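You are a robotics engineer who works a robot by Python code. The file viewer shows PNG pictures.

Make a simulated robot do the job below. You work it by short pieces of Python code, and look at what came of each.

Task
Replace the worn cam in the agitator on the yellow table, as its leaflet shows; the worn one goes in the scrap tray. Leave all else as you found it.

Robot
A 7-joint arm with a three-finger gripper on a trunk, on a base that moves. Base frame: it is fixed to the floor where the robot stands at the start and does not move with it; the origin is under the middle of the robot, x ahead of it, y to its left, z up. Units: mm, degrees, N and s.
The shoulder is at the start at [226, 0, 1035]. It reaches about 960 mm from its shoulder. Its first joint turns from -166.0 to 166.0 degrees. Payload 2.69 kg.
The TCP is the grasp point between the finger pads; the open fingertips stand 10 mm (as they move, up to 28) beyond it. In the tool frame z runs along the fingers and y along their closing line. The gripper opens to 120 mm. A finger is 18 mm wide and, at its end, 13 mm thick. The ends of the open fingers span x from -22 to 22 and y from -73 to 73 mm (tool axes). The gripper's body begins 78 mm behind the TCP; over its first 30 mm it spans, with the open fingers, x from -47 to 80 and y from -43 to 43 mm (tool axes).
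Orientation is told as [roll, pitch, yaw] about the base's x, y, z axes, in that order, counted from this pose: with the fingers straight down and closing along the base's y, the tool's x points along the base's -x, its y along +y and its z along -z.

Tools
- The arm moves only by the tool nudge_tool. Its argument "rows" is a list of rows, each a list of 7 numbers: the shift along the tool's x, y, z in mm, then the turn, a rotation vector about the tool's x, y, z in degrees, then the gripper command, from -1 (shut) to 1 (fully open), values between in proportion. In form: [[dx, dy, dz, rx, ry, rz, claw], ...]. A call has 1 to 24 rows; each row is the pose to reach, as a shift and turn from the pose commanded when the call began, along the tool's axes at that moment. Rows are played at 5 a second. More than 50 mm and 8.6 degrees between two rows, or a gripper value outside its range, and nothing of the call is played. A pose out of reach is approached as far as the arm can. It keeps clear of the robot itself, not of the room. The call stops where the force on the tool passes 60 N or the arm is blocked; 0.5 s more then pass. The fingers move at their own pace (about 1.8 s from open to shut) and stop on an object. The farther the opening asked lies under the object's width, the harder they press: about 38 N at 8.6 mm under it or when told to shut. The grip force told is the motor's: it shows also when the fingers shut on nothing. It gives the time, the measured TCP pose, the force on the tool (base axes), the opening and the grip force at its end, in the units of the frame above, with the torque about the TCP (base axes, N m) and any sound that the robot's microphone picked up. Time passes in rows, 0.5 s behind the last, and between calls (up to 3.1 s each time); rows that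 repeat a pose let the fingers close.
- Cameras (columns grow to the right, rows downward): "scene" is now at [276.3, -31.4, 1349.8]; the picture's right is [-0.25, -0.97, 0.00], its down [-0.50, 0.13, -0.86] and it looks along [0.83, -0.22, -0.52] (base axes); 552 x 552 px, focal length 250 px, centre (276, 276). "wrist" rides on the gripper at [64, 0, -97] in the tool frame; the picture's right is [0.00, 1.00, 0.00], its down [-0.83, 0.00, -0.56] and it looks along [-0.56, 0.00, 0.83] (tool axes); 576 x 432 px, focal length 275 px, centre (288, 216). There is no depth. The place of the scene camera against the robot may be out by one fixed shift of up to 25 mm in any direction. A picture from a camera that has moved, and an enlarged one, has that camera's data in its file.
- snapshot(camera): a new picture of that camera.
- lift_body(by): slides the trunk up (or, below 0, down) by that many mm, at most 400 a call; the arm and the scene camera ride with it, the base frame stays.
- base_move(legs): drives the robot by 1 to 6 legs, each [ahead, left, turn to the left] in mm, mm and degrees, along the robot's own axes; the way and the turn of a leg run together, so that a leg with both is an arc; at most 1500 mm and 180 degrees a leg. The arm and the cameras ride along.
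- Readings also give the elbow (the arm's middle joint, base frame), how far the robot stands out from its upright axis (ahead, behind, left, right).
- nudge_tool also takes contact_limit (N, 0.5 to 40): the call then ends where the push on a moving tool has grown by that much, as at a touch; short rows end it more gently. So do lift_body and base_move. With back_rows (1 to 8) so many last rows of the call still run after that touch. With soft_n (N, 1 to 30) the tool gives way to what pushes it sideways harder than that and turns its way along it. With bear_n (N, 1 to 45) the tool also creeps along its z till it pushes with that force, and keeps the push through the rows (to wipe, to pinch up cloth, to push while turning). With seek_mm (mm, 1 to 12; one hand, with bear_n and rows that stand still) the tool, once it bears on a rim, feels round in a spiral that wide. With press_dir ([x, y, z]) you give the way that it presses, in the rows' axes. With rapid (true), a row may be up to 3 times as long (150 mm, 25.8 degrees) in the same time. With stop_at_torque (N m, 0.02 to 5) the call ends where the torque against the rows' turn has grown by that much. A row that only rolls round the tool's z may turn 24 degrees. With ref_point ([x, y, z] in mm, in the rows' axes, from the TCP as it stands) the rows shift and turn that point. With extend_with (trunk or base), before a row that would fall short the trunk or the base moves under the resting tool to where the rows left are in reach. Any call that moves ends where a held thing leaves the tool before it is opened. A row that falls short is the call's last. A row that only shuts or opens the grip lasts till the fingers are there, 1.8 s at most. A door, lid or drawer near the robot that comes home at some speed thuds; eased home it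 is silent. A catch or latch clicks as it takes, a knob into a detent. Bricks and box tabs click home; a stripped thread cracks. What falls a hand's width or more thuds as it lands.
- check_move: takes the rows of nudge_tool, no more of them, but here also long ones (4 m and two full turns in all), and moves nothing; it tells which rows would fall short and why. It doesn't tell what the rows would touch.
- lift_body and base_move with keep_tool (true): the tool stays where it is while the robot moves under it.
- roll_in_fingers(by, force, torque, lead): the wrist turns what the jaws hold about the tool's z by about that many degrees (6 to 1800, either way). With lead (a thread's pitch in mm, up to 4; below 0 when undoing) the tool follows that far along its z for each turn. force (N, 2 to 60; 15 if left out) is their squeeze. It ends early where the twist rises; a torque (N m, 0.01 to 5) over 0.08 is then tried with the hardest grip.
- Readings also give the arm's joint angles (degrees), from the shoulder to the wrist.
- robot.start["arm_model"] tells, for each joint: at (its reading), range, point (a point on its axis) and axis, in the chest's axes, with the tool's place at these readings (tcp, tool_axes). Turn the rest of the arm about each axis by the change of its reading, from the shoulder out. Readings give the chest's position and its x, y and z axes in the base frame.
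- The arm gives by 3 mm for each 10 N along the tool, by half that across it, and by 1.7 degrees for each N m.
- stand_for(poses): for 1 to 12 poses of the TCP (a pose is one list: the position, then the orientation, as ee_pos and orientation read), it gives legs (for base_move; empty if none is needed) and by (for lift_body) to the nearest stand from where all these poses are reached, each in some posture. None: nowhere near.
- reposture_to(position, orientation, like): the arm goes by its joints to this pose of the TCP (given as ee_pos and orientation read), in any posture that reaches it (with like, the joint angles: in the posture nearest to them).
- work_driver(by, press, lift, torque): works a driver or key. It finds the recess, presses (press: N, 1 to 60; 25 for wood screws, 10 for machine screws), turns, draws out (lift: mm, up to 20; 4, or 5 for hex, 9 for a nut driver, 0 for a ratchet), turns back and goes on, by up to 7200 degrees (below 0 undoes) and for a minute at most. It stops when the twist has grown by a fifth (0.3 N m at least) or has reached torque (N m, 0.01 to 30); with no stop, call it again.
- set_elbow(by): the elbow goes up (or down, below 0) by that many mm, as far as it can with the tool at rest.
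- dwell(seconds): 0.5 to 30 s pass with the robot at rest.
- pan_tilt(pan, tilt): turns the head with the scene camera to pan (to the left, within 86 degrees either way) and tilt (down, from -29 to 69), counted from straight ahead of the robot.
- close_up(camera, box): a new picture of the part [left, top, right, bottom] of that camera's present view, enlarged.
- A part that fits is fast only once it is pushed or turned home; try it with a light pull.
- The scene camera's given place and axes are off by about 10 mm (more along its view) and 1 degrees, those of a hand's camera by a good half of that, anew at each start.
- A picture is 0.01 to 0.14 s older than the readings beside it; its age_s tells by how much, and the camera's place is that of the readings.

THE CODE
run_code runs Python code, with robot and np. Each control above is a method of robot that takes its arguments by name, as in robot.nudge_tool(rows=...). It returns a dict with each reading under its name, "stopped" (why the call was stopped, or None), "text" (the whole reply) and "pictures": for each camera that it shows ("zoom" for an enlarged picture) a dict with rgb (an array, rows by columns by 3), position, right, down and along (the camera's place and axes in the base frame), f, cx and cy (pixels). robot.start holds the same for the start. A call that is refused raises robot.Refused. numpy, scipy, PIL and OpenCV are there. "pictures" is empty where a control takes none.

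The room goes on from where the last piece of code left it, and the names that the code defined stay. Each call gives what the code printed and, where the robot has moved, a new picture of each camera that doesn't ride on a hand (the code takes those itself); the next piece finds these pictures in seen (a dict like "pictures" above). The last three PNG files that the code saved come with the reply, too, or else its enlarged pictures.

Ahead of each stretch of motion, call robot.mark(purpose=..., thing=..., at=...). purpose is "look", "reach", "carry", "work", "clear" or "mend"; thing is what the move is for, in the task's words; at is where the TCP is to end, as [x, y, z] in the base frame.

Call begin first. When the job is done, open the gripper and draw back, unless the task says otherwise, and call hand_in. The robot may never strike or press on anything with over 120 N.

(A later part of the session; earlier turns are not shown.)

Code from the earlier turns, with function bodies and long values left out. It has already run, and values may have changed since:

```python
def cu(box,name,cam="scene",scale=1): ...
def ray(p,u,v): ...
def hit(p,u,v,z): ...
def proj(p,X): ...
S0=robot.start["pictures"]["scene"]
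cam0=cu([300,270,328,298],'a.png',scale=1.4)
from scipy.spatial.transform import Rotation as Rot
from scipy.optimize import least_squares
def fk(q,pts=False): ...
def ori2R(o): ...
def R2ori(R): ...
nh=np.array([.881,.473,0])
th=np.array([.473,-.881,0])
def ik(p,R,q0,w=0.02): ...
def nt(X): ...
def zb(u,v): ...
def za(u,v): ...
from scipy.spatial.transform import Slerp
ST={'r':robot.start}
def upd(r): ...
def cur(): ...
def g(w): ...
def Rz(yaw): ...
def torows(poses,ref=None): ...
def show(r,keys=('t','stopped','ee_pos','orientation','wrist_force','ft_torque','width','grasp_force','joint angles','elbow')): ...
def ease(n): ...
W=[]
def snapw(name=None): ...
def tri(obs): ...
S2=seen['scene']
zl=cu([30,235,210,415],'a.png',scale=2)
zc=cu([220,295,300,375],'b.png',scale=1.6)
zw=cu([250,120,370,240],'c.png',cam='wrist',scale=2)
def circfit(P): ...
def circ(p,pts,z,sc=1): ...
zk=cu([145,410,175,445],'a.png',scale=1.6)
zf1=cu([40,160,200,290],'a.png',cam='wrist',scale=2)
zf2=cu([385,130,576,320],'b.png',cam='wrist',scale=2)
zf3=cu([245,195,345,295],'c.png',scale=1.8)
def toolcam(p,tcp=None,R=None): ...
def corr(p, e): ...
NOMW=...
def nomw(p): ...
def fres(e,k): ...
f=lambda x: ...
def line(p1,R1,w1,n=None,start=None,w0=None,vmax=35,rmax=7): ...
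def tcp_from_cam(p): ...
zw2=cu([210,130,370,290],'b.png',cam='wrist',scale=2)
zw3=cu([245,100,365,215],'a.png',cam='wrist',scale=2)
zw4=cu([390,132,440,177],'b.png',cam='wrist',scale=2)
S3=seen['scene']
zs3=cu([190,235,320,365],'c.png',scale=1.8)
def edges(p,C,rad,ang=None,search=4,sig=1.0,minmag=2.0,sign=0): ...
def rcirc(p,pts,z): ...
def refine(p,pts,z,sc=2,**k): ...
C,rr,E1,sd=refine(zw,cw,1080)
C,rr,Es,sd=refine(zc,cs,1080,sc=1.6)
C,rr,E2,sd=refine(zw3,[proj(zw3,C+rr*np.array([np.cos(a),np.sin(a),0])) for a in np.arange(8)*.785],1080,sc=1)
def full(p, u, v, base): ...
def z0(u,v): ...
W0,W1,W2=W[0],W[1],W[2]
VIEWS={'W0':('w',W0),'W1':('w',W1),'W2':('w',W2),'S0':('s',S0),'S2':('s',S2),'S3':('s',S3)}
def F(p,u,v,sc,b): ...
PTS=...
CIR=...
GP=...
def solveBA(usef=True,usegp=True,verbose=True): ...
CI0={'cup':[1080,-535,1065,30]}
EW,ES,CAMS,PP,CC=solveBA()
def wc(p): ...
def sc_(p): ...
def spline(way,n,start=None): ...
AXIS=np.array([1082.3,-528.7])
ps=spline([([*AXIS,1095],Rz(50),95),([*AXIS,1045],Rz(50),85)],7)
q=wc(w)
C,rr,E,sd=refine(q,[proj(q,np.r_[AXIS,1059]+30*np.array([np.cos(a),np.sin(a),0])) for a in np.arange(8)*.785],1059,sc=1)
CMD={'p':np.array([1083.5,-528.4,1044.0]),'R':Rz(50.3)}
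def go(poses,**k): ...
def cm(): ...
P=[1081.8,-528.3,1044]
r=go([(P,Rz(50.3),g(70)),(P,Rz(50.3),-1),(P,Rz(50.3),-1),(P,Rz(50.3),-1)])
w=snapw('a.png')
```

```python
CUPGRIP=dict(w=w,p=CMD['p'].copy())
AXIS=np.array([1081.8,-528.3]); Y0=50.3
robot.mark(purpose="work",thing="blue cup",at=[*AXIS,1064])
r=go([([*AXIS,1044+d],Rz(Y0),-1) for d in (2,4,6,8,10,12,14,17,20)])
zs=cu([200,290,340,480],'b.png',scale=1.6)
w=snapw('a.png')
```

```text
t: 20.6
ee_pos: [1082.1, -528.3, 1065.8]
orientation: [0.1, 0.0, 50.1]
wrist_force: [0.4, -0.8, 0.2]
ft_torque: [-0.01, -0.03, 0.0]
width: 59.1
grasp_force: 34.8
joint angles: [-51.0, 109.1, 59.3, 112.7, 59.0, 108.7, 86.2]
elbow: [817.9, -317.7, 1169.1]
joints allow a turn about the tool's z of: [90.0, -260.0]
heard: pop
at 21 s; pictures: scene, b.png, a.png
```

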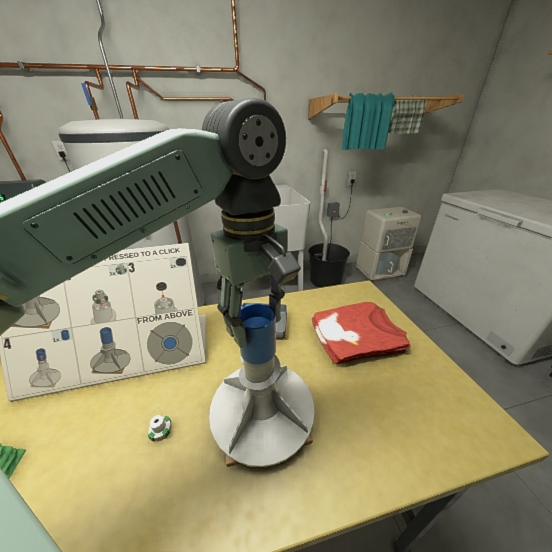

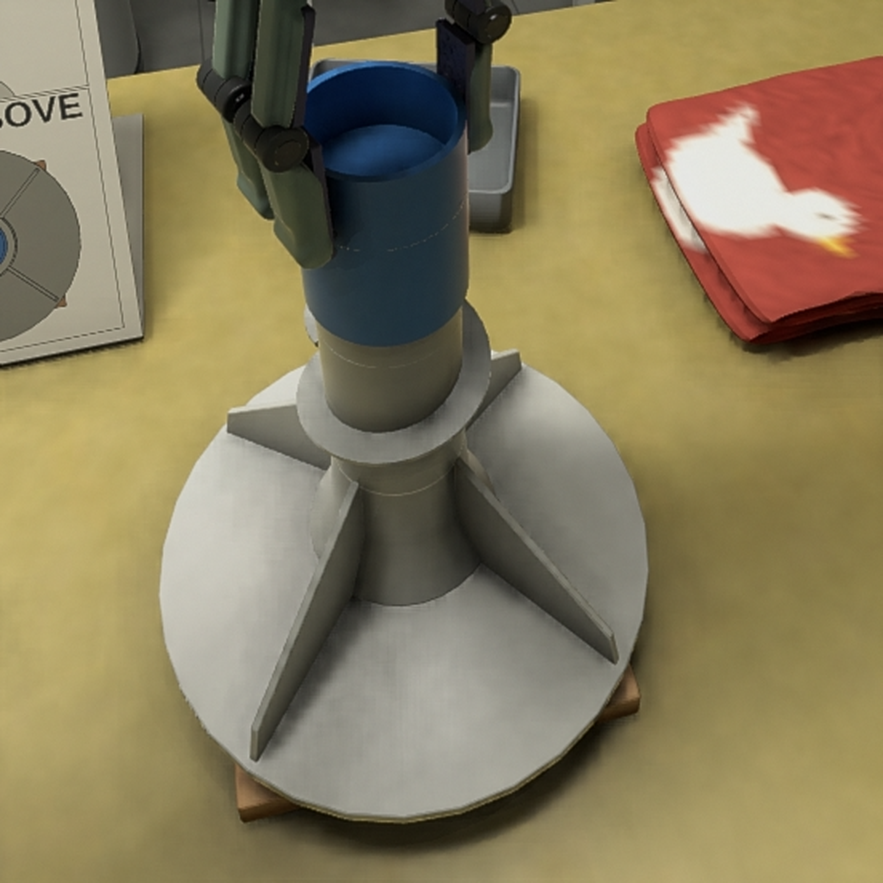

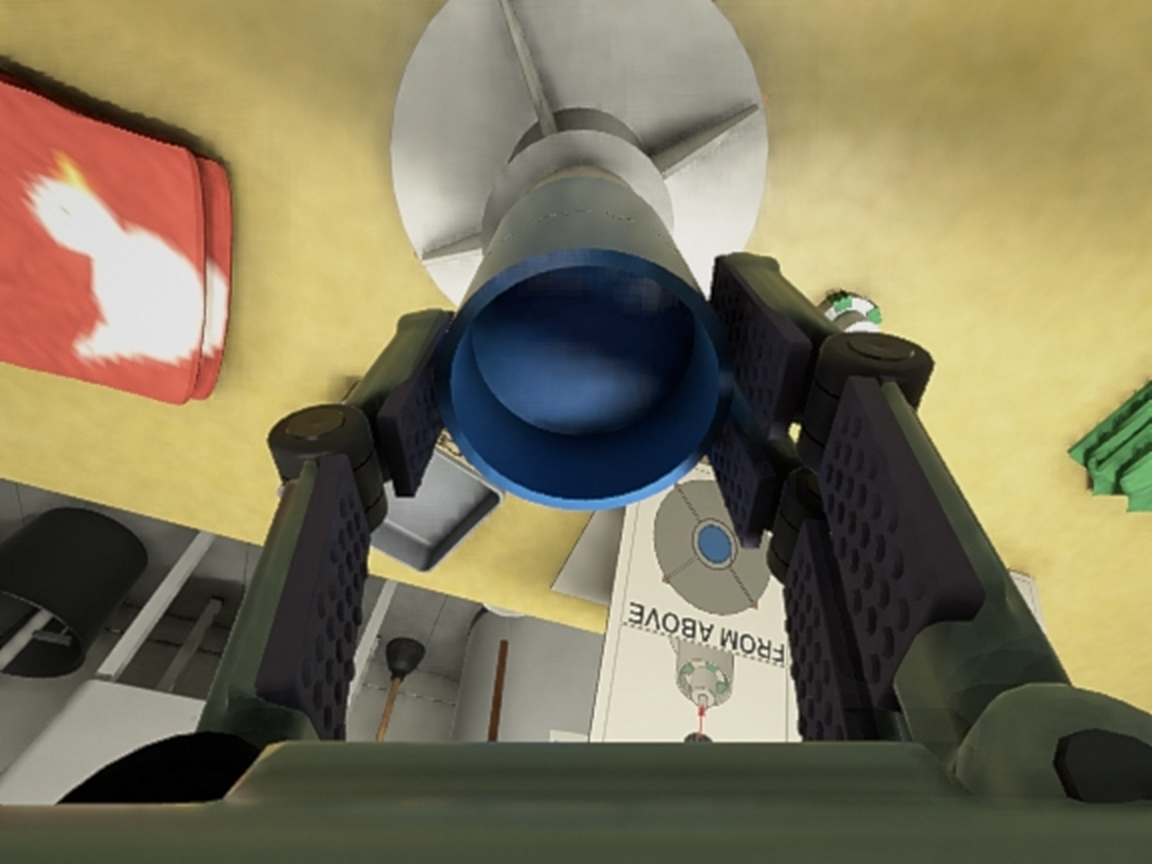

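```python
def circ_r(q,C0,rad,z0_,search=4,ang=None,**k):
    """centre of a horizontal circle of known radius"""
    C=np.r_[C0,z0_]
    for _ in range(3):
        E=edges(q,C,rad,search=search,ang=ang,**k); C,r,E,sd=rcirc(q,E,C[2])
        o=np.array(q['position']); C=o+(C-o)*rad/r
    return C,sd,len(E)
for ww,zz in ((CUPGRIP['w'],1059),(w,1067)):
    C,sd,n=circ_r(wc(ww),AXIS,29.9,zz); t_,R_=tcp_from_cam(ww); print(C.round(2),sd,n,'tcp',t_.round(2),'tool',(R_.T@(C-t_)).round(2))
# cup's lower edge in the scene zoom taken before
def z_on_cyl(q,u,v,C,rad):
    o,d=ray(q,u,v); a=d[:2]@d[:2]; b=2*d[:2]@(o[:2]-C); c=(o[:2]-C)@(o[:2]-C)-rad**2
    return o+d*(-b-np.sqrt(b*b-4*a*c))/(2*a)
q=sc_(zc)
print('top',z_on_cyl(q,380/1.6,413/1.6,AXIS,30),'seam',z_on_cyl(q,385/1.6,574/1.6,AXIS,30),'bottom',z_on_cyl(q,405/1.6,798/1.6,AXIS,30),'housing seam',z_on_cyl(q,410/1.6,816/1.6,AXIS,27.5))
q=sc_(zs); print('now top',z_on_cyl(q,370/1.6,181/1.6,AXIS,30),'bottom',z_on_cyl(q,378/1.6,345/1.6,AXIS,30))
# table: front edge, shirt, leaflet
S=sc_(seen['scene'])
for n_,uv,z in [('edge',(290,551),799),('edge',(549,456),799),('green',(25,449),815),('green',(10,477),805),('leafR',(206,362),799),('leafL',(8,401),799),('skirtL',(209,415),825)]:
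    X=hit(S,*uv,z); print(n_,X.round(),nt(X))
print('cam',nt(PP['camtop']),'axis',nt(np.r_[AXIS,0]))
chest=np.array(ST['r']['chest position']); CA=np.array(ST['r']['chest axes']).T; print('shoulder',nt(chest+CA@[100,0,0]))
```

```text
[1081.66 -528.12 1058.17] 0.10041478097941753 59 tcp [1082.02 -528.02 1044.95] tool [  0.32   0.22 -13.22]
[1081.88 -529.6  1065.24] 0.1408342766939535 56 tcp [1082.77 -529.25 1065.43] tool [0.84 0.46 0.19]
top [1052.85206239 -536.17508146 1059.75234174] seam [1052.57699389 -535.08350307 1029.95256089] bottom [1052.60884952 -535.21930153  983.83739552] housing seam [1055.07022477 -534.76290309  976.6475782 ]
now top [1053.15199247 -537.20458672 1066.55780581] bottom [1052.66313412 -535.44444168  991.31508104]
edge [ 904. -623.  799.] [502. 976. 799.]
edge [ 1132. -1049.   799.] [ 501. 1459.  799.]
green [ 907. -129.  815.] [738. 543. 815.]
green [ 870. -141.  805.] [700. 535. 805.]
leafR [1174. -350.  799.] [868. 863. 799.]
leafL [974.  28. 799.] [871. 436. 799.]
skirtL [1040. -431.  825.] [712. 872. 825.]
cam [719. 777. 836.] axis [703. 977.   0.]
shoulder [ 338.  910. 1034.]
at 21 s; pictures: none, as the robot has not moved
```

```python
def NT(n,t,z): 
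    M=np.array([nh[:2],th[:2]]); return np.r_[np.linalg.solve(M,[n,t]),z]
CUPSPOT=NT(630,650,0)[:2]; YC=80
ps=line([*AXIS,1110],Rz(Y0),0,n=3,start=cm())[:0]
ps=[([*AXIS,z],Rz(Y0),-1) for z in (1074,1090,1108)]
ps+=spline([(NT(702,965,1128),Rz(Y0+1),0),(NT(685,860,1115),Rz(60),0),(NT(640,680,980),Rz(77),0),([*CUPSPOT,890],Rz(YC),0)],17,start=(np.r_[AXIS,1108],Rz(Y0)))
ps=[(p,R,-1) for p,R,c in ps]
print(np.round([nt(np.array(p)) for p,_,_ in ps]).tolist())
print(robot.check_move(rows=torows(ps,ref=cm()))['text'])
robot.mark(purpose="carry",thing="blue cup",at=[*CUPSPOT,876])
r=go(ps)
w=snapw('a.png')
zs=cu([225,320,295,390],'b.png',scale=1.8)
```

```text
[[703.0, 977.0, 1074.0], [703.0, 977.0, 1090.0], [703.0, 977.0, 1108.0], [702.0, 970.0, 1125.0], [701.0, 956.0, 1128.0], [698.0, 935.0, 1126.0], [693.0, 907.0, 1123.0], [688.0, 875.0, 1118.0], [682.0, 847.0, 1112.0], [676.0, 817.0, 1100.0], [669.0, 787.0, 1084.0], [661.0, 758.0, 1064.0], [654.0, 731.0, 1042.0], [648.0, 707.0, 1018.0], [643.0, 689.0, 994.0], [639.0, 676.0, 972.0], [636.0, 666.0, 949.0], [633.0, 658.0, 927.0], [631.0, 653.0, 906.0], [630.0, 650.0, 890.0]]
every row is in reach
t: 24.9
ee_pos: [861.9, -273.4, 890.4]
orientation: [0.1, -0.1, 79.6]
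wrist_force: [0.5, -0.4, -0.2]
ft_torque: [0.03, -0.04, 0.02]
width: 59.1
grasp_force: 35.5
joint angles: [-103.9, 96.6, 78.4, 123.6, 78.1, 95.9, 107.9]
elbow: [511.7, -354.4, 1082.0]
joints allow a turn about the tool's z of: [60.0, -140.0]
at 25 s; pictures: scene, a.png, b.png
```

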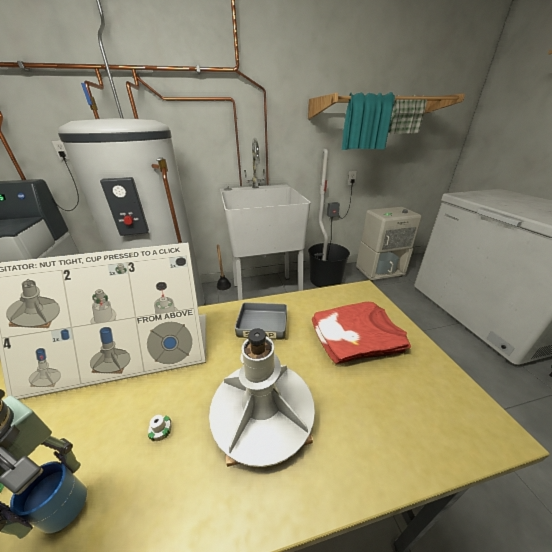

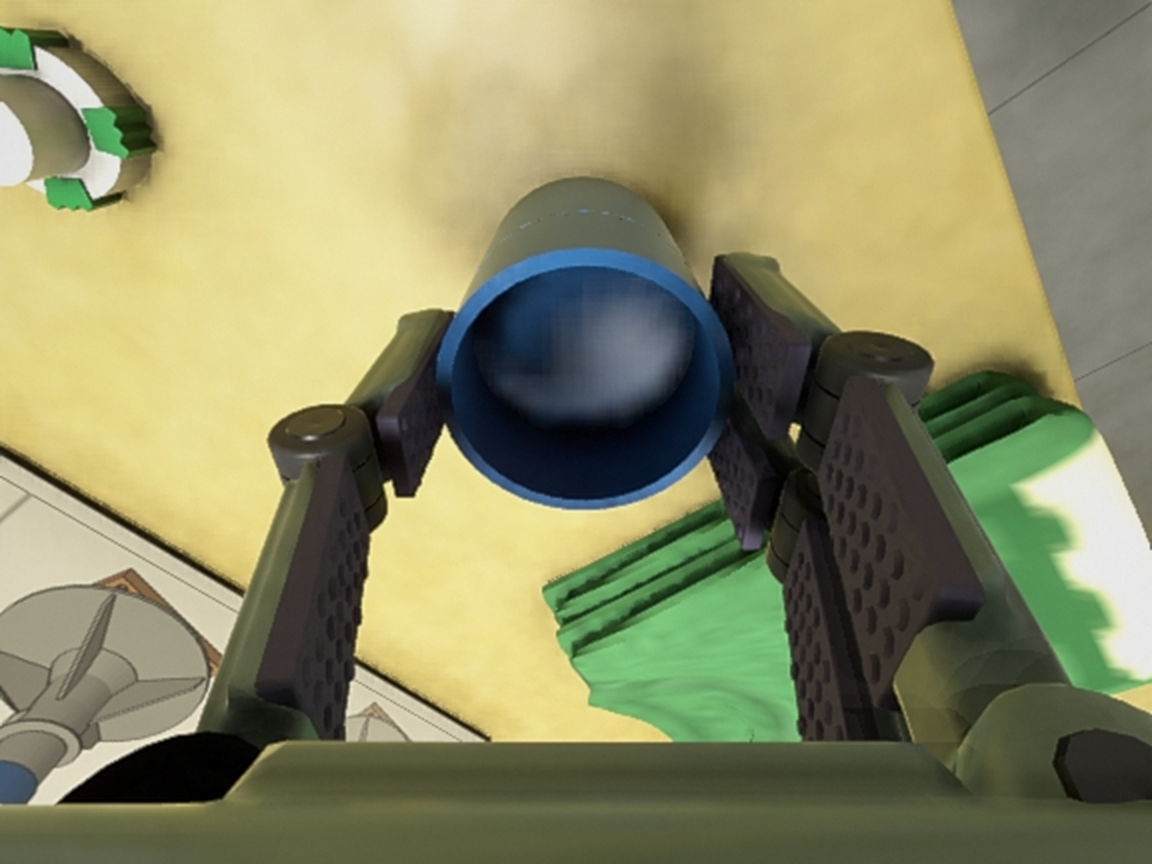

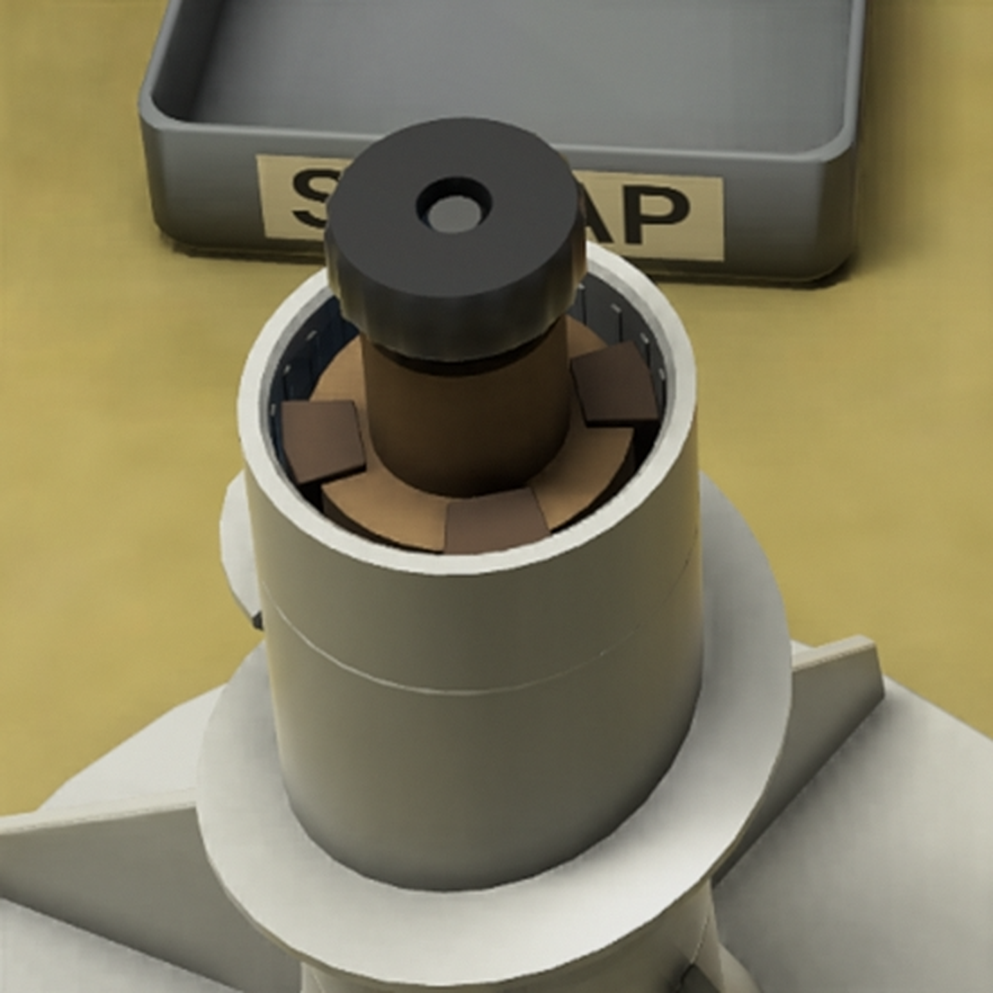

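```python
ZN=zs; WCUP=w
r=go([([*CUPSPOT,z],Rz(YC),-1) for z in (885,881,878,876,874.5,873,871.5,870,868.5)],contact_limit=2.5)
w=snapw(); print(tcp_from_cam(w)[0])
q=sc_(ZN)
def zaxis(q,u,v,A=None):
    A=AXIS if A is None else A
    o,d=ray(q,u,v); s=((A-o[:2])@d[:2])/(d[:2]@d[:2]); return o+s*d
k=1.8
T=zaxis(q,453/k,204/k); print('nut top',T)
print(circ(q,[(456,117),(329,210),(582,200),(455,294),(365,270),(548,265),(370,140),(545,140)],T[2],k))
for z in (990,995,1000): print(z,circ(q,[(238,405),(696,390),(455,574),(300,522),(630,515),(280,295),(650,280)],z,k))
print('nut bottom',z_on_cyl(q,450/k,362/k,AXIS,14.5),'stud top',zaxis(q,454/k,214/k),'hub top',z_on_cyl(q,455/k,376/k,AXIS,12),'hub foot',z_on_cyl(q,465/k,496/k,AXIS,12))
```

```text
t: 26.9
ee_pos: [862.5, -273.2, 875.0]
orientation: [0.1, -0.1, 79.6]
wrist_force: [0.0, 0.2, -0.2]
ft_torque: [-0.04, 0.01, 0.0]
width: 59.1
grasp_force: 35.0
joint angles: [-104.0, 95.6, 80.3, 124.2, 80.0, 94.8, 107.8]
elbow: [512.0, -354.1, 1076.3]
joints allow a turn about the tool's z of: [60.0, -180.0]
stopped in row 8: the force on the tool changed by as much as was asked; the commanded pose now lies on the row's line, as far along as the tool got
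[ 862.25157585 -273.52002881  875.58033626]
nut top [1082.0072111  -528.83466075 1025.20149947]
[ 1.08227e+03 -5.29050e+02  1.41300e+01  3.30000e-01]
990 [ 1.08711e+03 -5.26910e+02  2.75400e+01  4.00000e-01]
995 [ 1.08283e+03 -5.28560e+02  2.71200e+01  3.90000e-01]
1000 [ 1.07855e+03 -5.30220e+02  2.67000e+01  3.90000e-01]
nut bottom [1067.92586853 -532.51408069 1015.59836798] stud top [1082.01681623 -528.85959562 1023.63907018] hub top [1070.38755583 -532.0089241  1010.63557829] hub foot [1070.40786815 -532.07085293  990.90332759]
at 27 s; pictures: scene
```

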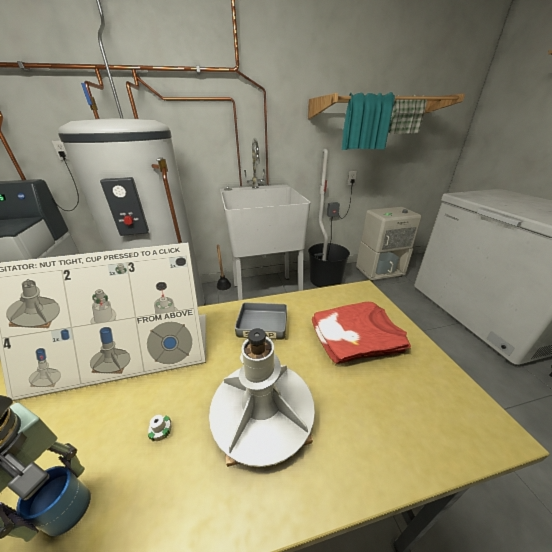

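```python
CUPZ=875.0
CMD['p'],CMD['R']=np.r_[CUPSPOT,874.6],Rz(YC)
robot.mark(purpose="clear",thing="blue cup",at=[*CUPSPOT,925])
r=go([([*CUPSPOT,874.6],Rz(YC),g(78)),([*CUPSPOT,876],Rz(YC),g(80)),([*CUPSPOT,893],Rz(YC),g(80)),([*CUPSPOT,920],Rz(YC),g(80))])
WCUP2=snapw('b.png')
robot.mark(purpose="reach",thing="nut",at=[*AXIS,1062])
ps=spline([(NT(645,700,1005),Rz(74),60),(NT(685,870,1075),Rz(58),44),([*AXIS,1062],Rz(Y0),44)],14,start=cm())
print(np.round([nt(np.array(p)) for p,_,_ in ps]).tolist())
r=go(ps)
w=snapw(); print(tcp_from_cam(w)[0])
zn=cu([208,110,368,230],'a.png',cam='wrist',scale=2)
zs=cu([215,280,305,370],'c.png',scale=1.8)
```

```text
t: 28.8
ee_pos: [863.0, -272.7, 922.9]
orientation: [0.1, -0.2, 79.6]
wrist_force: [0.2, -0.1, 0.4]
ft_torque: [-0.01, 0.02, 0.02]
width: 79.9
grasp_force: 0.0
joint angles: [-103.4, 98.9, 74.7, 121.8, 74.5, 98.1, 108.2]
elbow: [515.7, -356.0, 1096.2]
joints allow a turn about the tool's z of: [60.0, -100.0]
[[632.0, 657.0, 937.0], [635.0, 667.0, 959.0], [639.0, 680.0, 982.0], [644.0, 698.0, 1003.0], [650.0, 720.0, 1021.0], [658.0, 749.0, 1039.0], [666.0, 782.0, 1055.0], [674.0, 817.0, 1067.0], [681.0, 851.0, 1074.0], [687.0, 883.0, 1075.0], [693.0, 912.0, 1074.0], [697.0, 938.0, 1071.0], [701.0, 960.0, 1066.0], [703.0, 977.0, 1062.0]]
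t: 32.1
ee_pos: [1082.6, -528.4, 1062.7]
orientation: [0.3, -0.2, 50.3]
wrist_force: [0.3, 0.1, 0.3]
ft_torque: [-0.02, 0.0, 0.01]
width: 44.1
grasp_force: 0.1
joint angles: [-55.1, 116.4, 63.5, 112.8, 54.9, 101.6, 90.6]
elbow: [793.2, -331.9, 1208.5]
joints allow a turn about the tool's z of: [90.0, -260.0]
[1082.28547896 -527.3531505  1063.46305953]
at 32 s; pictures: scene, b.png, a.png, c.png
```

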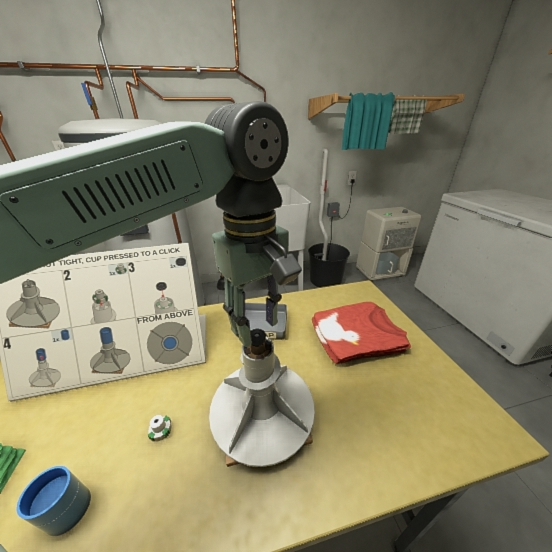

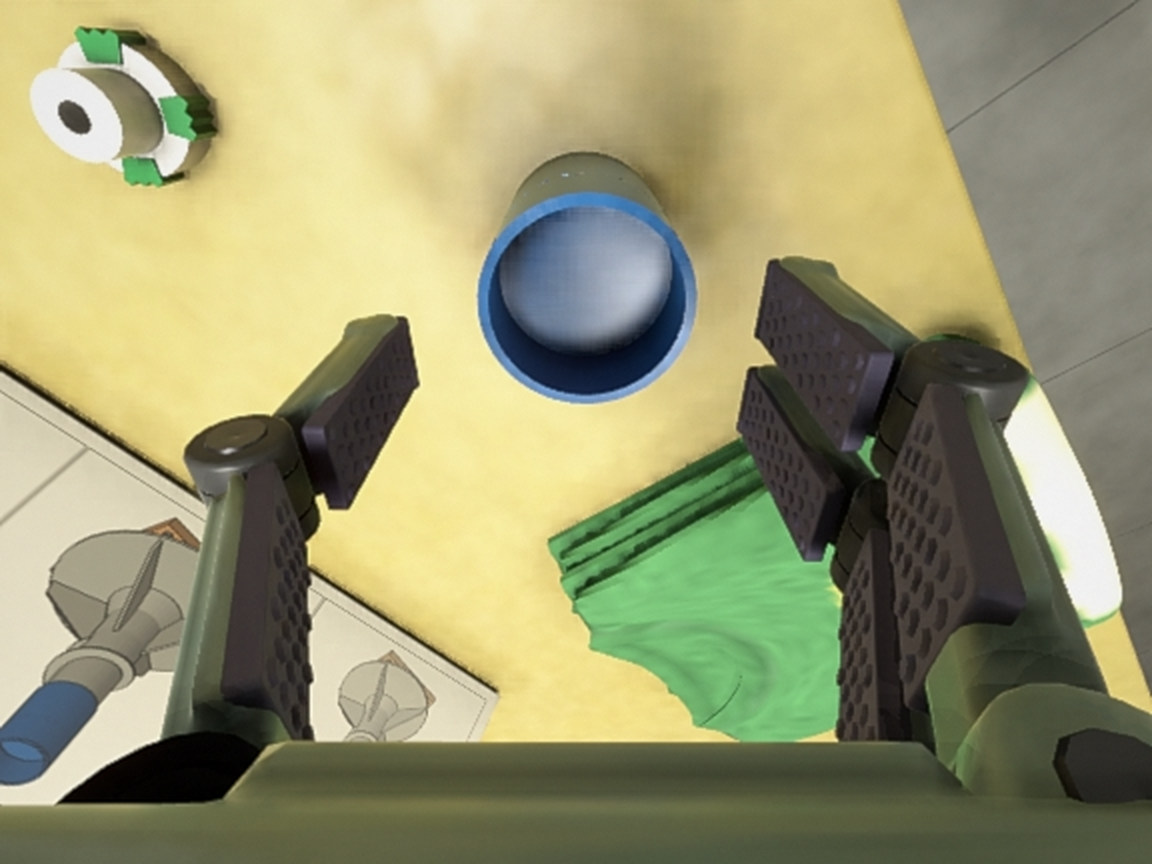

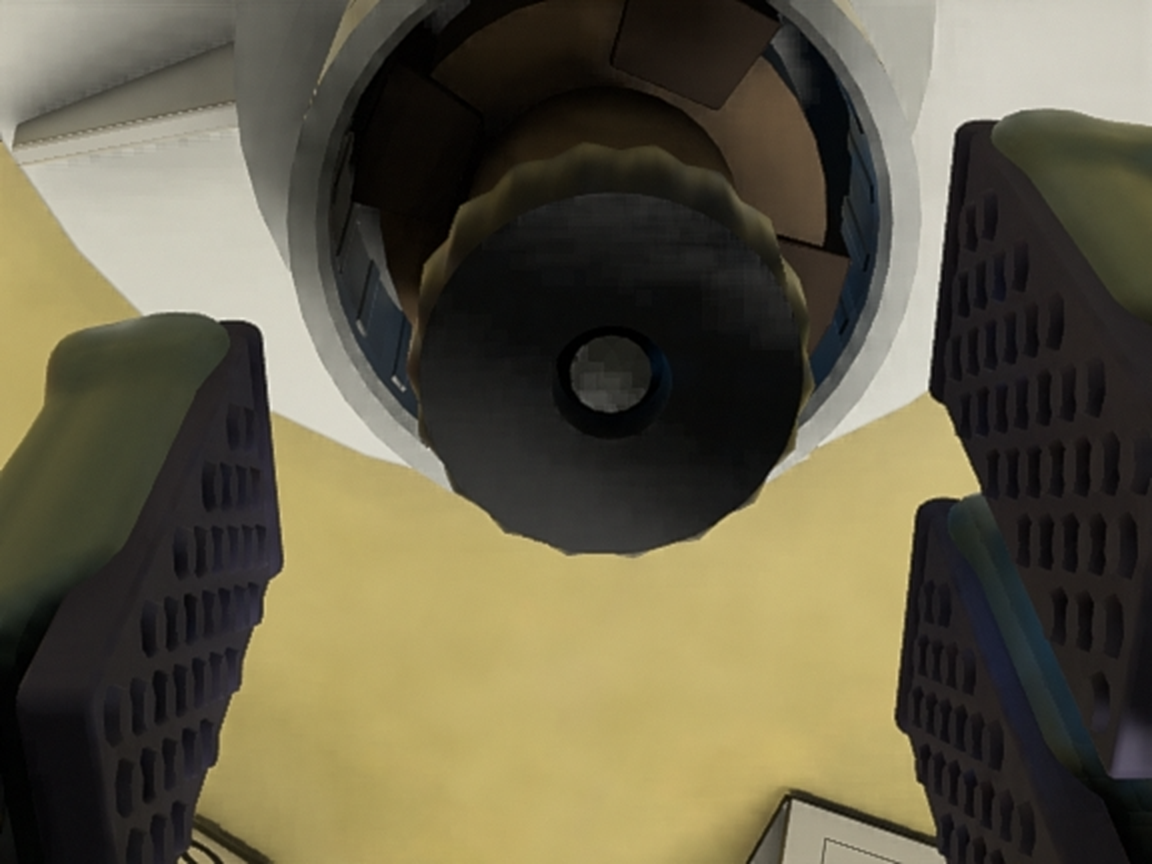

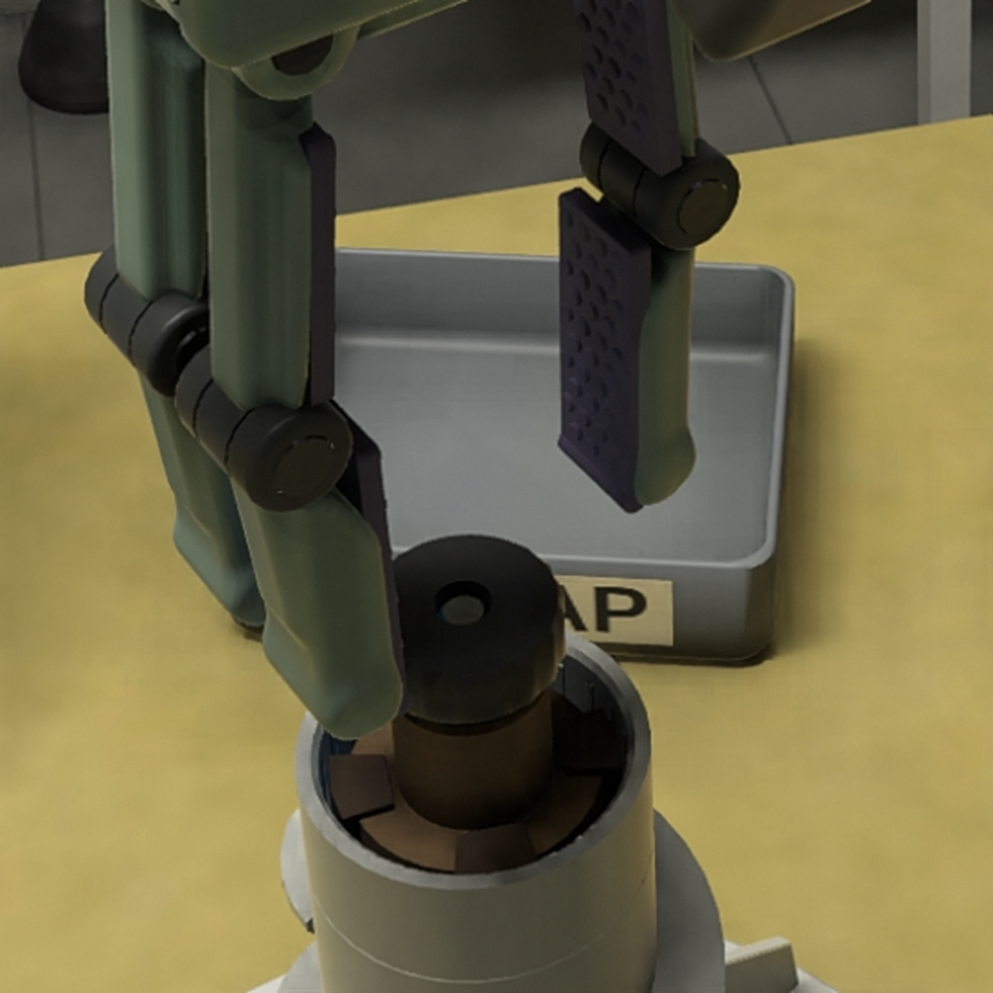

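```python
q=wc(zn); t_,R_=tcp_from_cam(w)
print('nut top on axis',zaxis(q,612/2,381/2),'stud',zaxis(q,611/2,373/2))
print('tri',tri([(q,612/2,381/2),(sc_(ZN),453/1.8,204/1.8)]))
for z in (1024,1025,1026): print(z,circ(q,[(610,193),(420,365),(803,375),(610,553),(470,250),(755,250),(480,510),(745,510)],z,2), hit(q,612/2,381/2,z))
for z in (994,996,998): print(z,circ(q,[(287,210),(920,215),(370,400),(850,400),(345,20),(860,20)],z,2))
qt=corr(nomw(zn),EW)
def ontool_y(q,u,v,y):
    o,d=ray(q,u,v); return o+d*(y-o[1])/d[1]
def ontool_x(q,u,v,x):
    o,d=ray(q,u,v); return o+d*(x-o[0])/d[0]
for uv,x in [((261,323),8.8),((284,572),-8.8),((955,124),21.8),((929,395),4.2),((916,502),-4.2),((895,722),-21.8)]:
    print(ontool_x(qt,uv[0]/2,uv[1]/2,x).round(1),ontool_y(qt,uv[0]/2,uv[1]/2,22.05*np.sign(uv[0]-600)).round(1))
print('tcp',t_,R2ori(R_))
print('new cam',tri([(wc(WCUP2),74/2,117/2),(wc(zw4),641/2,534/2),(sc_(zk),357/1.6,277/1.6)]))
print('cup',circ_r(wc(WCUP2),CUPSPOT,29.9,875))
```

```text
nut top on axis [1080.52506825 -527.3606775  1026.73231843] stud [1080.560734   -527.38547294 1025.26848095]
tri (array([1080.35997876, -528.54482445, 1027.21807175]), [1.0, 1.0])
1024 [ 1.08137e+03 -5.26240e+02  1.41000e+01  1.70000e-01] [1081.21033994 -526.43056603 1024.        ]
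1025 [ 1.08111e+03 -5.26580e+02  1.40000e+01  1.70000e-01] [1080.95953766 -526.77097711 1025.        ]
1026 [ 1.08086e+03 -5.26930e+02  1.38900e+01  1.70000e-01] [1080.70873538 -527.11138819 1026.        ]
994 [ 1.08032e+03 -5.27480e+02  2.67600e+01  3.40000e-01]
996 [ 1.07992e+03 -5.28020e+02  2.64400e+01  3.40000e-01]
998 [ 1.07952e+03 -5.28570e+02  2.61100e+01  3.30000e-01]
[  8.8 -22.2  28.5] [  9.1 -22.1  27.8]
[ -8.8 -21.9  26.8] [ -9.1 -22.1  27.4]
[21.8 22.1 27.9] [21.9 22.  27.7]
[ 4.2 22.  27.1] [ 4.2 22.  27.2]
[-4.2 22.1 28.2] [-4.1 22.  27.9]
[-21.8  22.1  27.5] [-21.8  22.   27.4]
tcp [1082.28547896 -527.3531505  1063.46305953] [ 0.38533775 -0.14374146 50.58569484]
new cam (array([1000.1960962 , -343.4188504 ,  835.03676557]), [1.0, 1.1, 0.6])
cup (array([ 862.12160595, -272.53391906,  868.60271259]), np.float64(0.6235286500605915), 68)
at 32 s; pictures: none, as the robot has not moved
```

```python
AXIS=np.array([1081.0,-527.7])
robot.mark(purpose="reach",thing="nut",at=[*AXIS,1041.5])
r=go([([*AXIS,1054],Rz(Y0),g(42)),([*AXIS,1045],Rz(Y0),g(40)),([*AXIS,1041.5],Rz(Y0),g(38)),([*AXIS,1041.5],Rz(Y0),g(24)),([*AXIS,1041.5],Rz(Y0),g(24)),([*AXIS,1041.5],Rz(Y0),g(24))])
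w=snapw(); print(tcp_from_cam(w)[0],R2ori(tcp_from_cam(w)[1]))
zn=cu([208,120,368,240],'a.png',cam='wrist',scale=2)
zs=cu([225,305,295,375],'c.png',scale=1.8)
```

```text
t: 34.0
ee_pos: [1082.5, -528.8, 1042.5]
orientation: [0.1, -0.1, 50.3]
wrist_force: [3.8, -3.4, 1.3]
mean force: [3.85, -2.63, -0.19]
ft_torque: [-0.04, -0.04, 0.0]
width: 28.7
grasp_force: 17.1
joint angles: [-55.6, 114.7, 64.9, 115.4, 56.7, 99.7, 90.0]
elbow: [792.5, -326.6, 1197.3]
joints allow a turn about the tool's z of: [90.0, -260.0]
[1081.10225656 -527.61896234 1043.44897621] [ 0.07699689 -0.13305798 50.55692636]
at 34 s; pictures: scene, a.png, c.png
```

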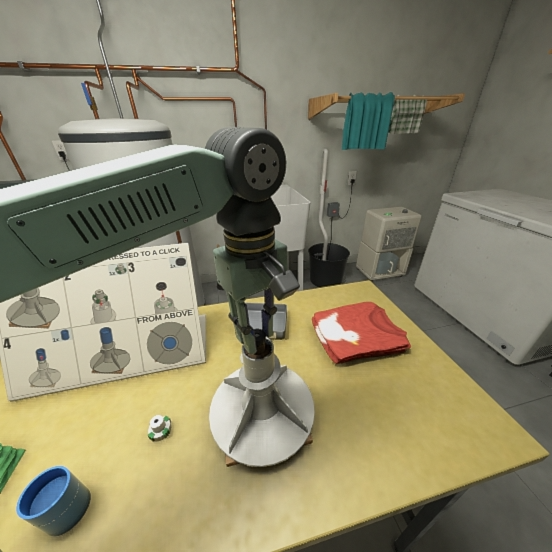

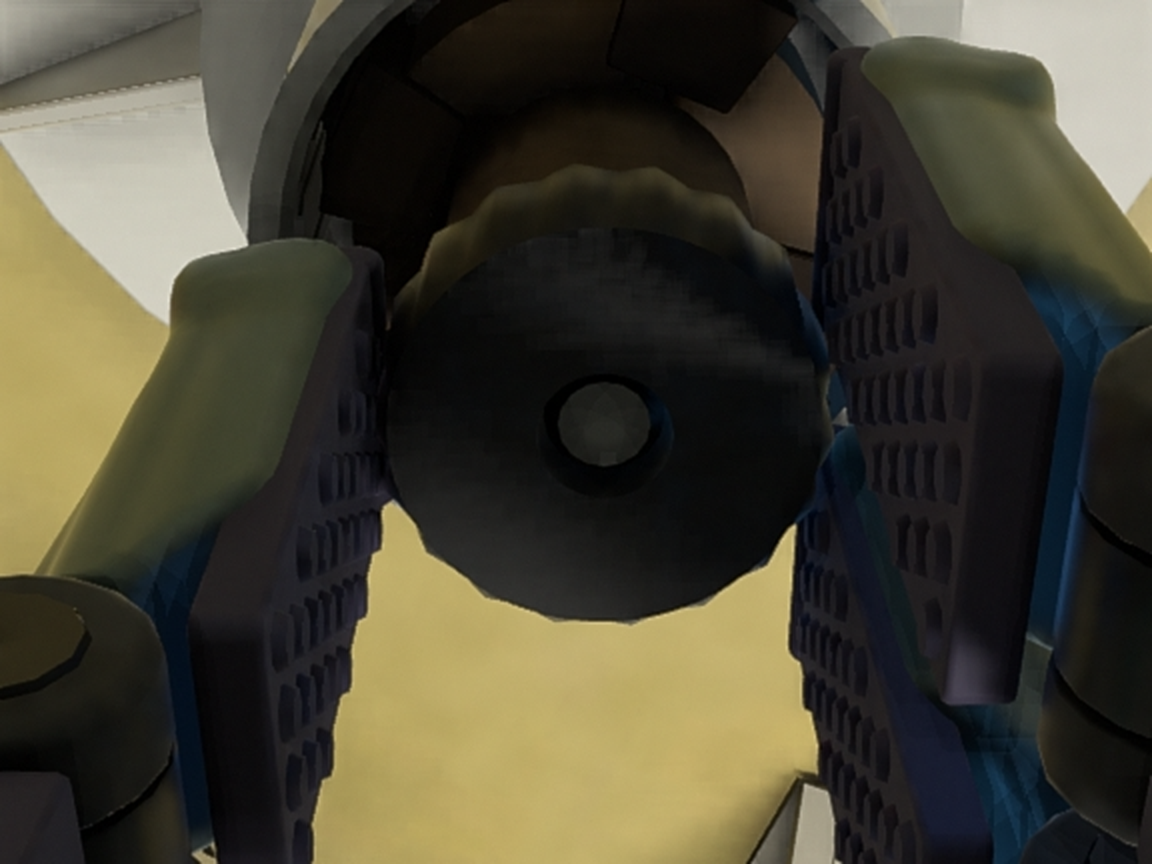

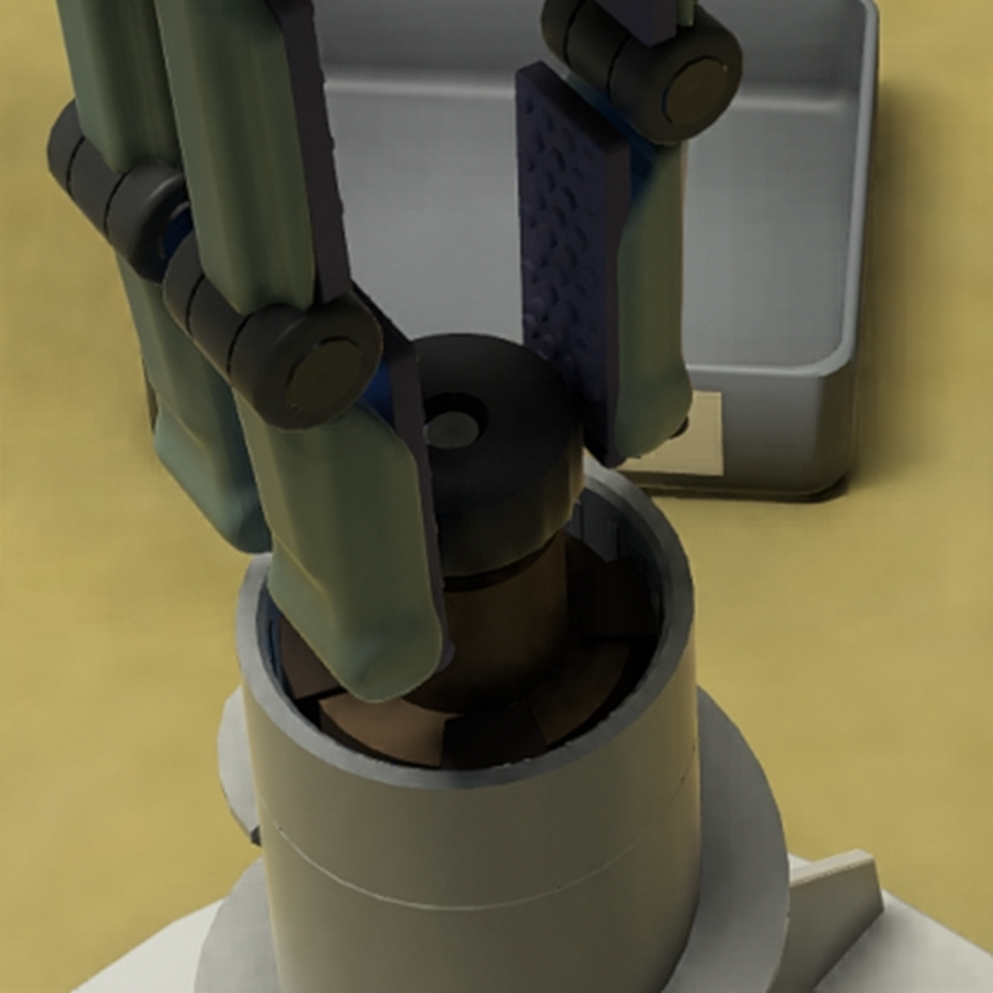

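```python
NUTGRIP=dict(zn=zn,zs=zs,w=w)
robot.mark(purpose="work",thing="nut",at=[*AXIS,1043])
r=upd(robot.roll_in_fingers(by=-360,force=25,torque=1.5,lead=-1.5)); print(r['text'])
w=snapw(); print(tcp_from_cam(w)[0],R2ori(tcp_from_cam(w)[1]))
zn=cu([208,120,368,240],'a.png',cam='wrist',scale=2)
zs=cu([225,305,295,375],'c.png',scale=1.8)
```

```text
t: 72.7
ee_pos: [1081.7, -528.0, 1042.5]
orientation: [0.6, -0.2, 49.0]
wrist_force: [-0.1, 0.4, -0.4]
mean force: [0.02, 0.1, 0.03]
ft_torque: [-0.03, -0.02, 0.0]
width: 43.8
grasp_force: 0.0
joint angles: [-51.9, 109.0, 62.0, 115.2, 60.1, 105.9, 87.4]
elbow: [811.8, -317.9, 1168.7]
trunk travel left (down, up): [-611.0, 3.0]
robot x, y, heading: [525.8, -748.6, 28.7]
stands out: [641.0, 306.0, 309.0, 306.0]
chest position: [639.2, -689.9, 1032.7]
chest axes: [[0.8786, 0.4776, 0.0], [-0.4776, 0.8786, 0.0], [0.0, 0.0, 1.0]]
head pan, tilt: [-14.6, 31.0]
fingers rolled: -360.0
strokes: 4
[1081.78312502 -528.57131864 1042.42557629] [ 0.64168096 -0.2849524  49.34808855]
at 73 s; pictures: scene, a.png, c.png
```

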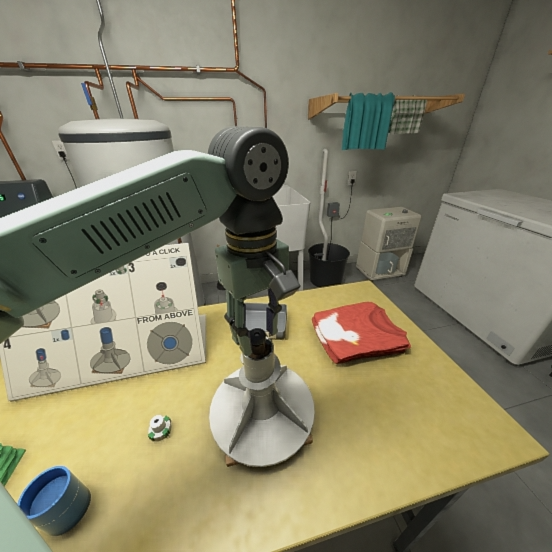

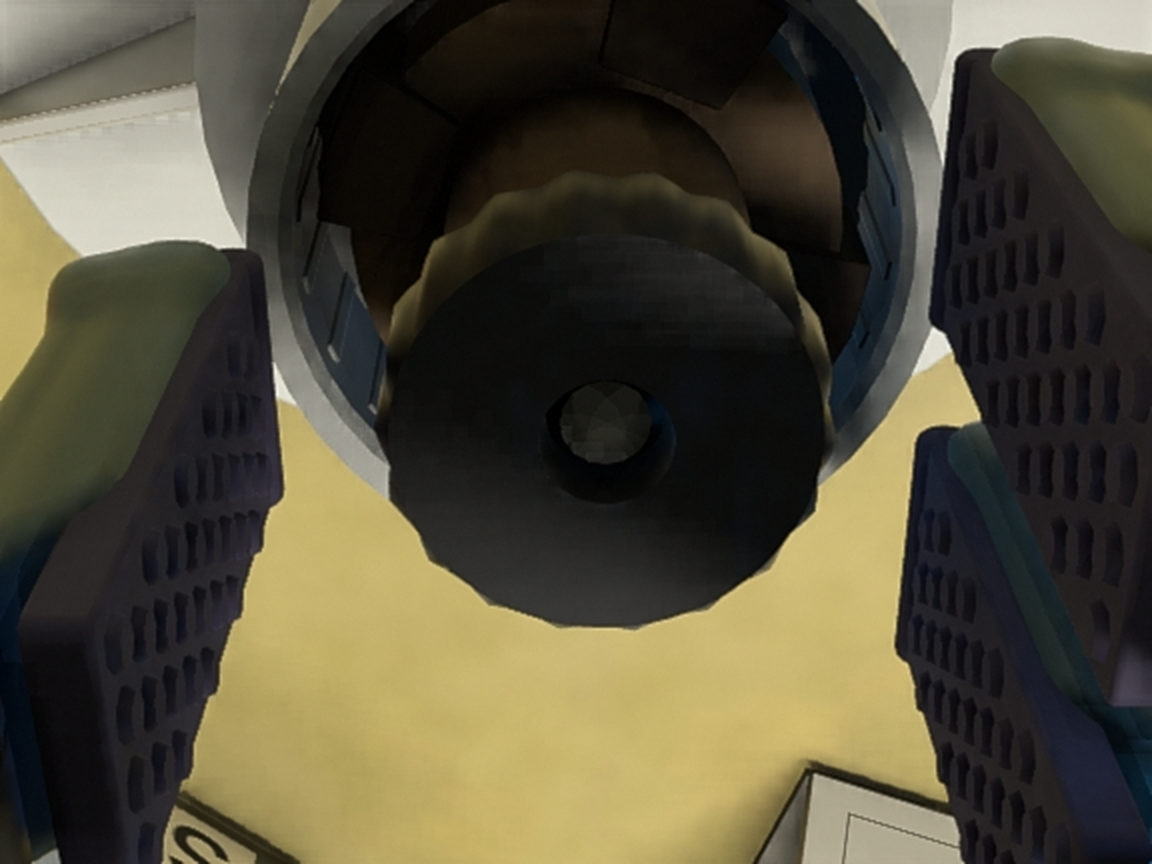

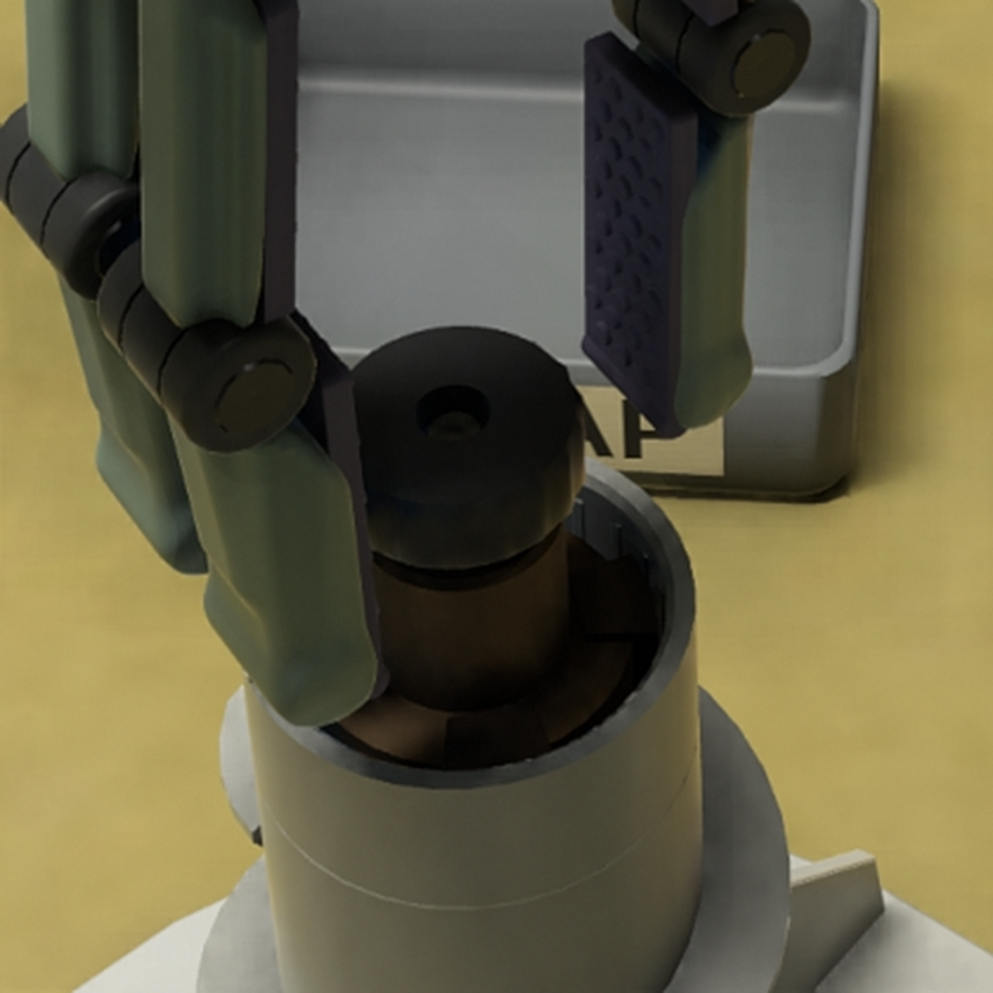

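```python
def nutz(zs):
    q=sc_(zs); return q
print(zaxis(sc_(NUTGRIP['zs']),460/1.8,334/1.8,AXIS+14*np.array([.93,.36])),zaxis(sc_(zs),460/1.8,325.5/1.8,AXIS+14*np.array([.93,.36])))
AXIS=np.array([1081.5,-528.1])
CMD['p'],CMD['R']=np.array([1081.75,-528.3,1042.0]),ori2R([0.6,-0.25,49.2])
CMD['yaw']=49.2
def rollrows(seq):
    """seq of (z, yaw, claw) on the present vertical line; yaw may run past 180 degrees"""
    p0=CMD['p']; y0=CMD['yaw']
    return [[0,0,float(-(z-p0[2])),0,0,float(-(y-y0)),float(c)] for z,y,c in seq]
def roll(seq,quiet=False,**k):
    r=upd(robot.nudge_tool(rows=rollrows(seq),**k))
    CMD['p']=np.r_[CMD['p'][:2],seq[-1][0]]; CMD['yaw']=seq[-1][1]; CMD['R']=Rz(seq[-1][1])
    print(r['t'],r['stopped'],'p',r['ee_pos'],'o',r['orientation'],'F',r.get('mean force',r['wrist_force']),'T',r['ft_torque'],'w',r['width'],r['grasp_force'],'J7',r['joint angles'][-1],[l for l in r['text'].split('\n') if 'heard' in l])
    return r
ZN0=1042.8
r=go(line([*AXIS,ZN0],Rz(5),39,n=6,start=cm())); CMD['yaw']=5
FR=np.cumsum([12]+[24]*10+[12])/264
seq=[(ZN0,5,g(24))]+[(ZN0+(0.92+1.0)*s,5+263*s,g(24)) for s in FR]
seq+=[seq[-1]]*2
print(robot.check_move(rows=rollrows(seq))['text'])
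r=roll(seq)
zs=cu([225,305,295,375],'c.png',scale=1.8)
```

```text
[1095.166749   -525.66002268 1025.39884127] [1095.12015832 -525.54258372 1026.82828436]
t: 74.4
ee_pos: [1082.9, -526.6, 1044.0]
orientation: [0.0, -0.2, 4.7]
wrist_force: [0.3, 0.4, -0.7]
ft_torque: [0.03, -0.04, -0.01]
width: 38.8
grasp_force: 0.0
joint angles: [-51.9, 108.0, 61.4, 115.3, 60.5, 106.1, 131.6]
elbow: [812.5, -315.5, 1163.8]
joints allow a turn about the tool's z of: [40.0, -310.0]
every row is in reach
77.9 None p [1081.7, -528.2, 1046.3] o [-0.2, -0.3, -92.3] F [-2.59, -0.8, 0.1] T [0.0, 0.04, -0.04] w 29.0 16.8 J7 -127.0 []
at 78 s; pictures: scene, c.png
```

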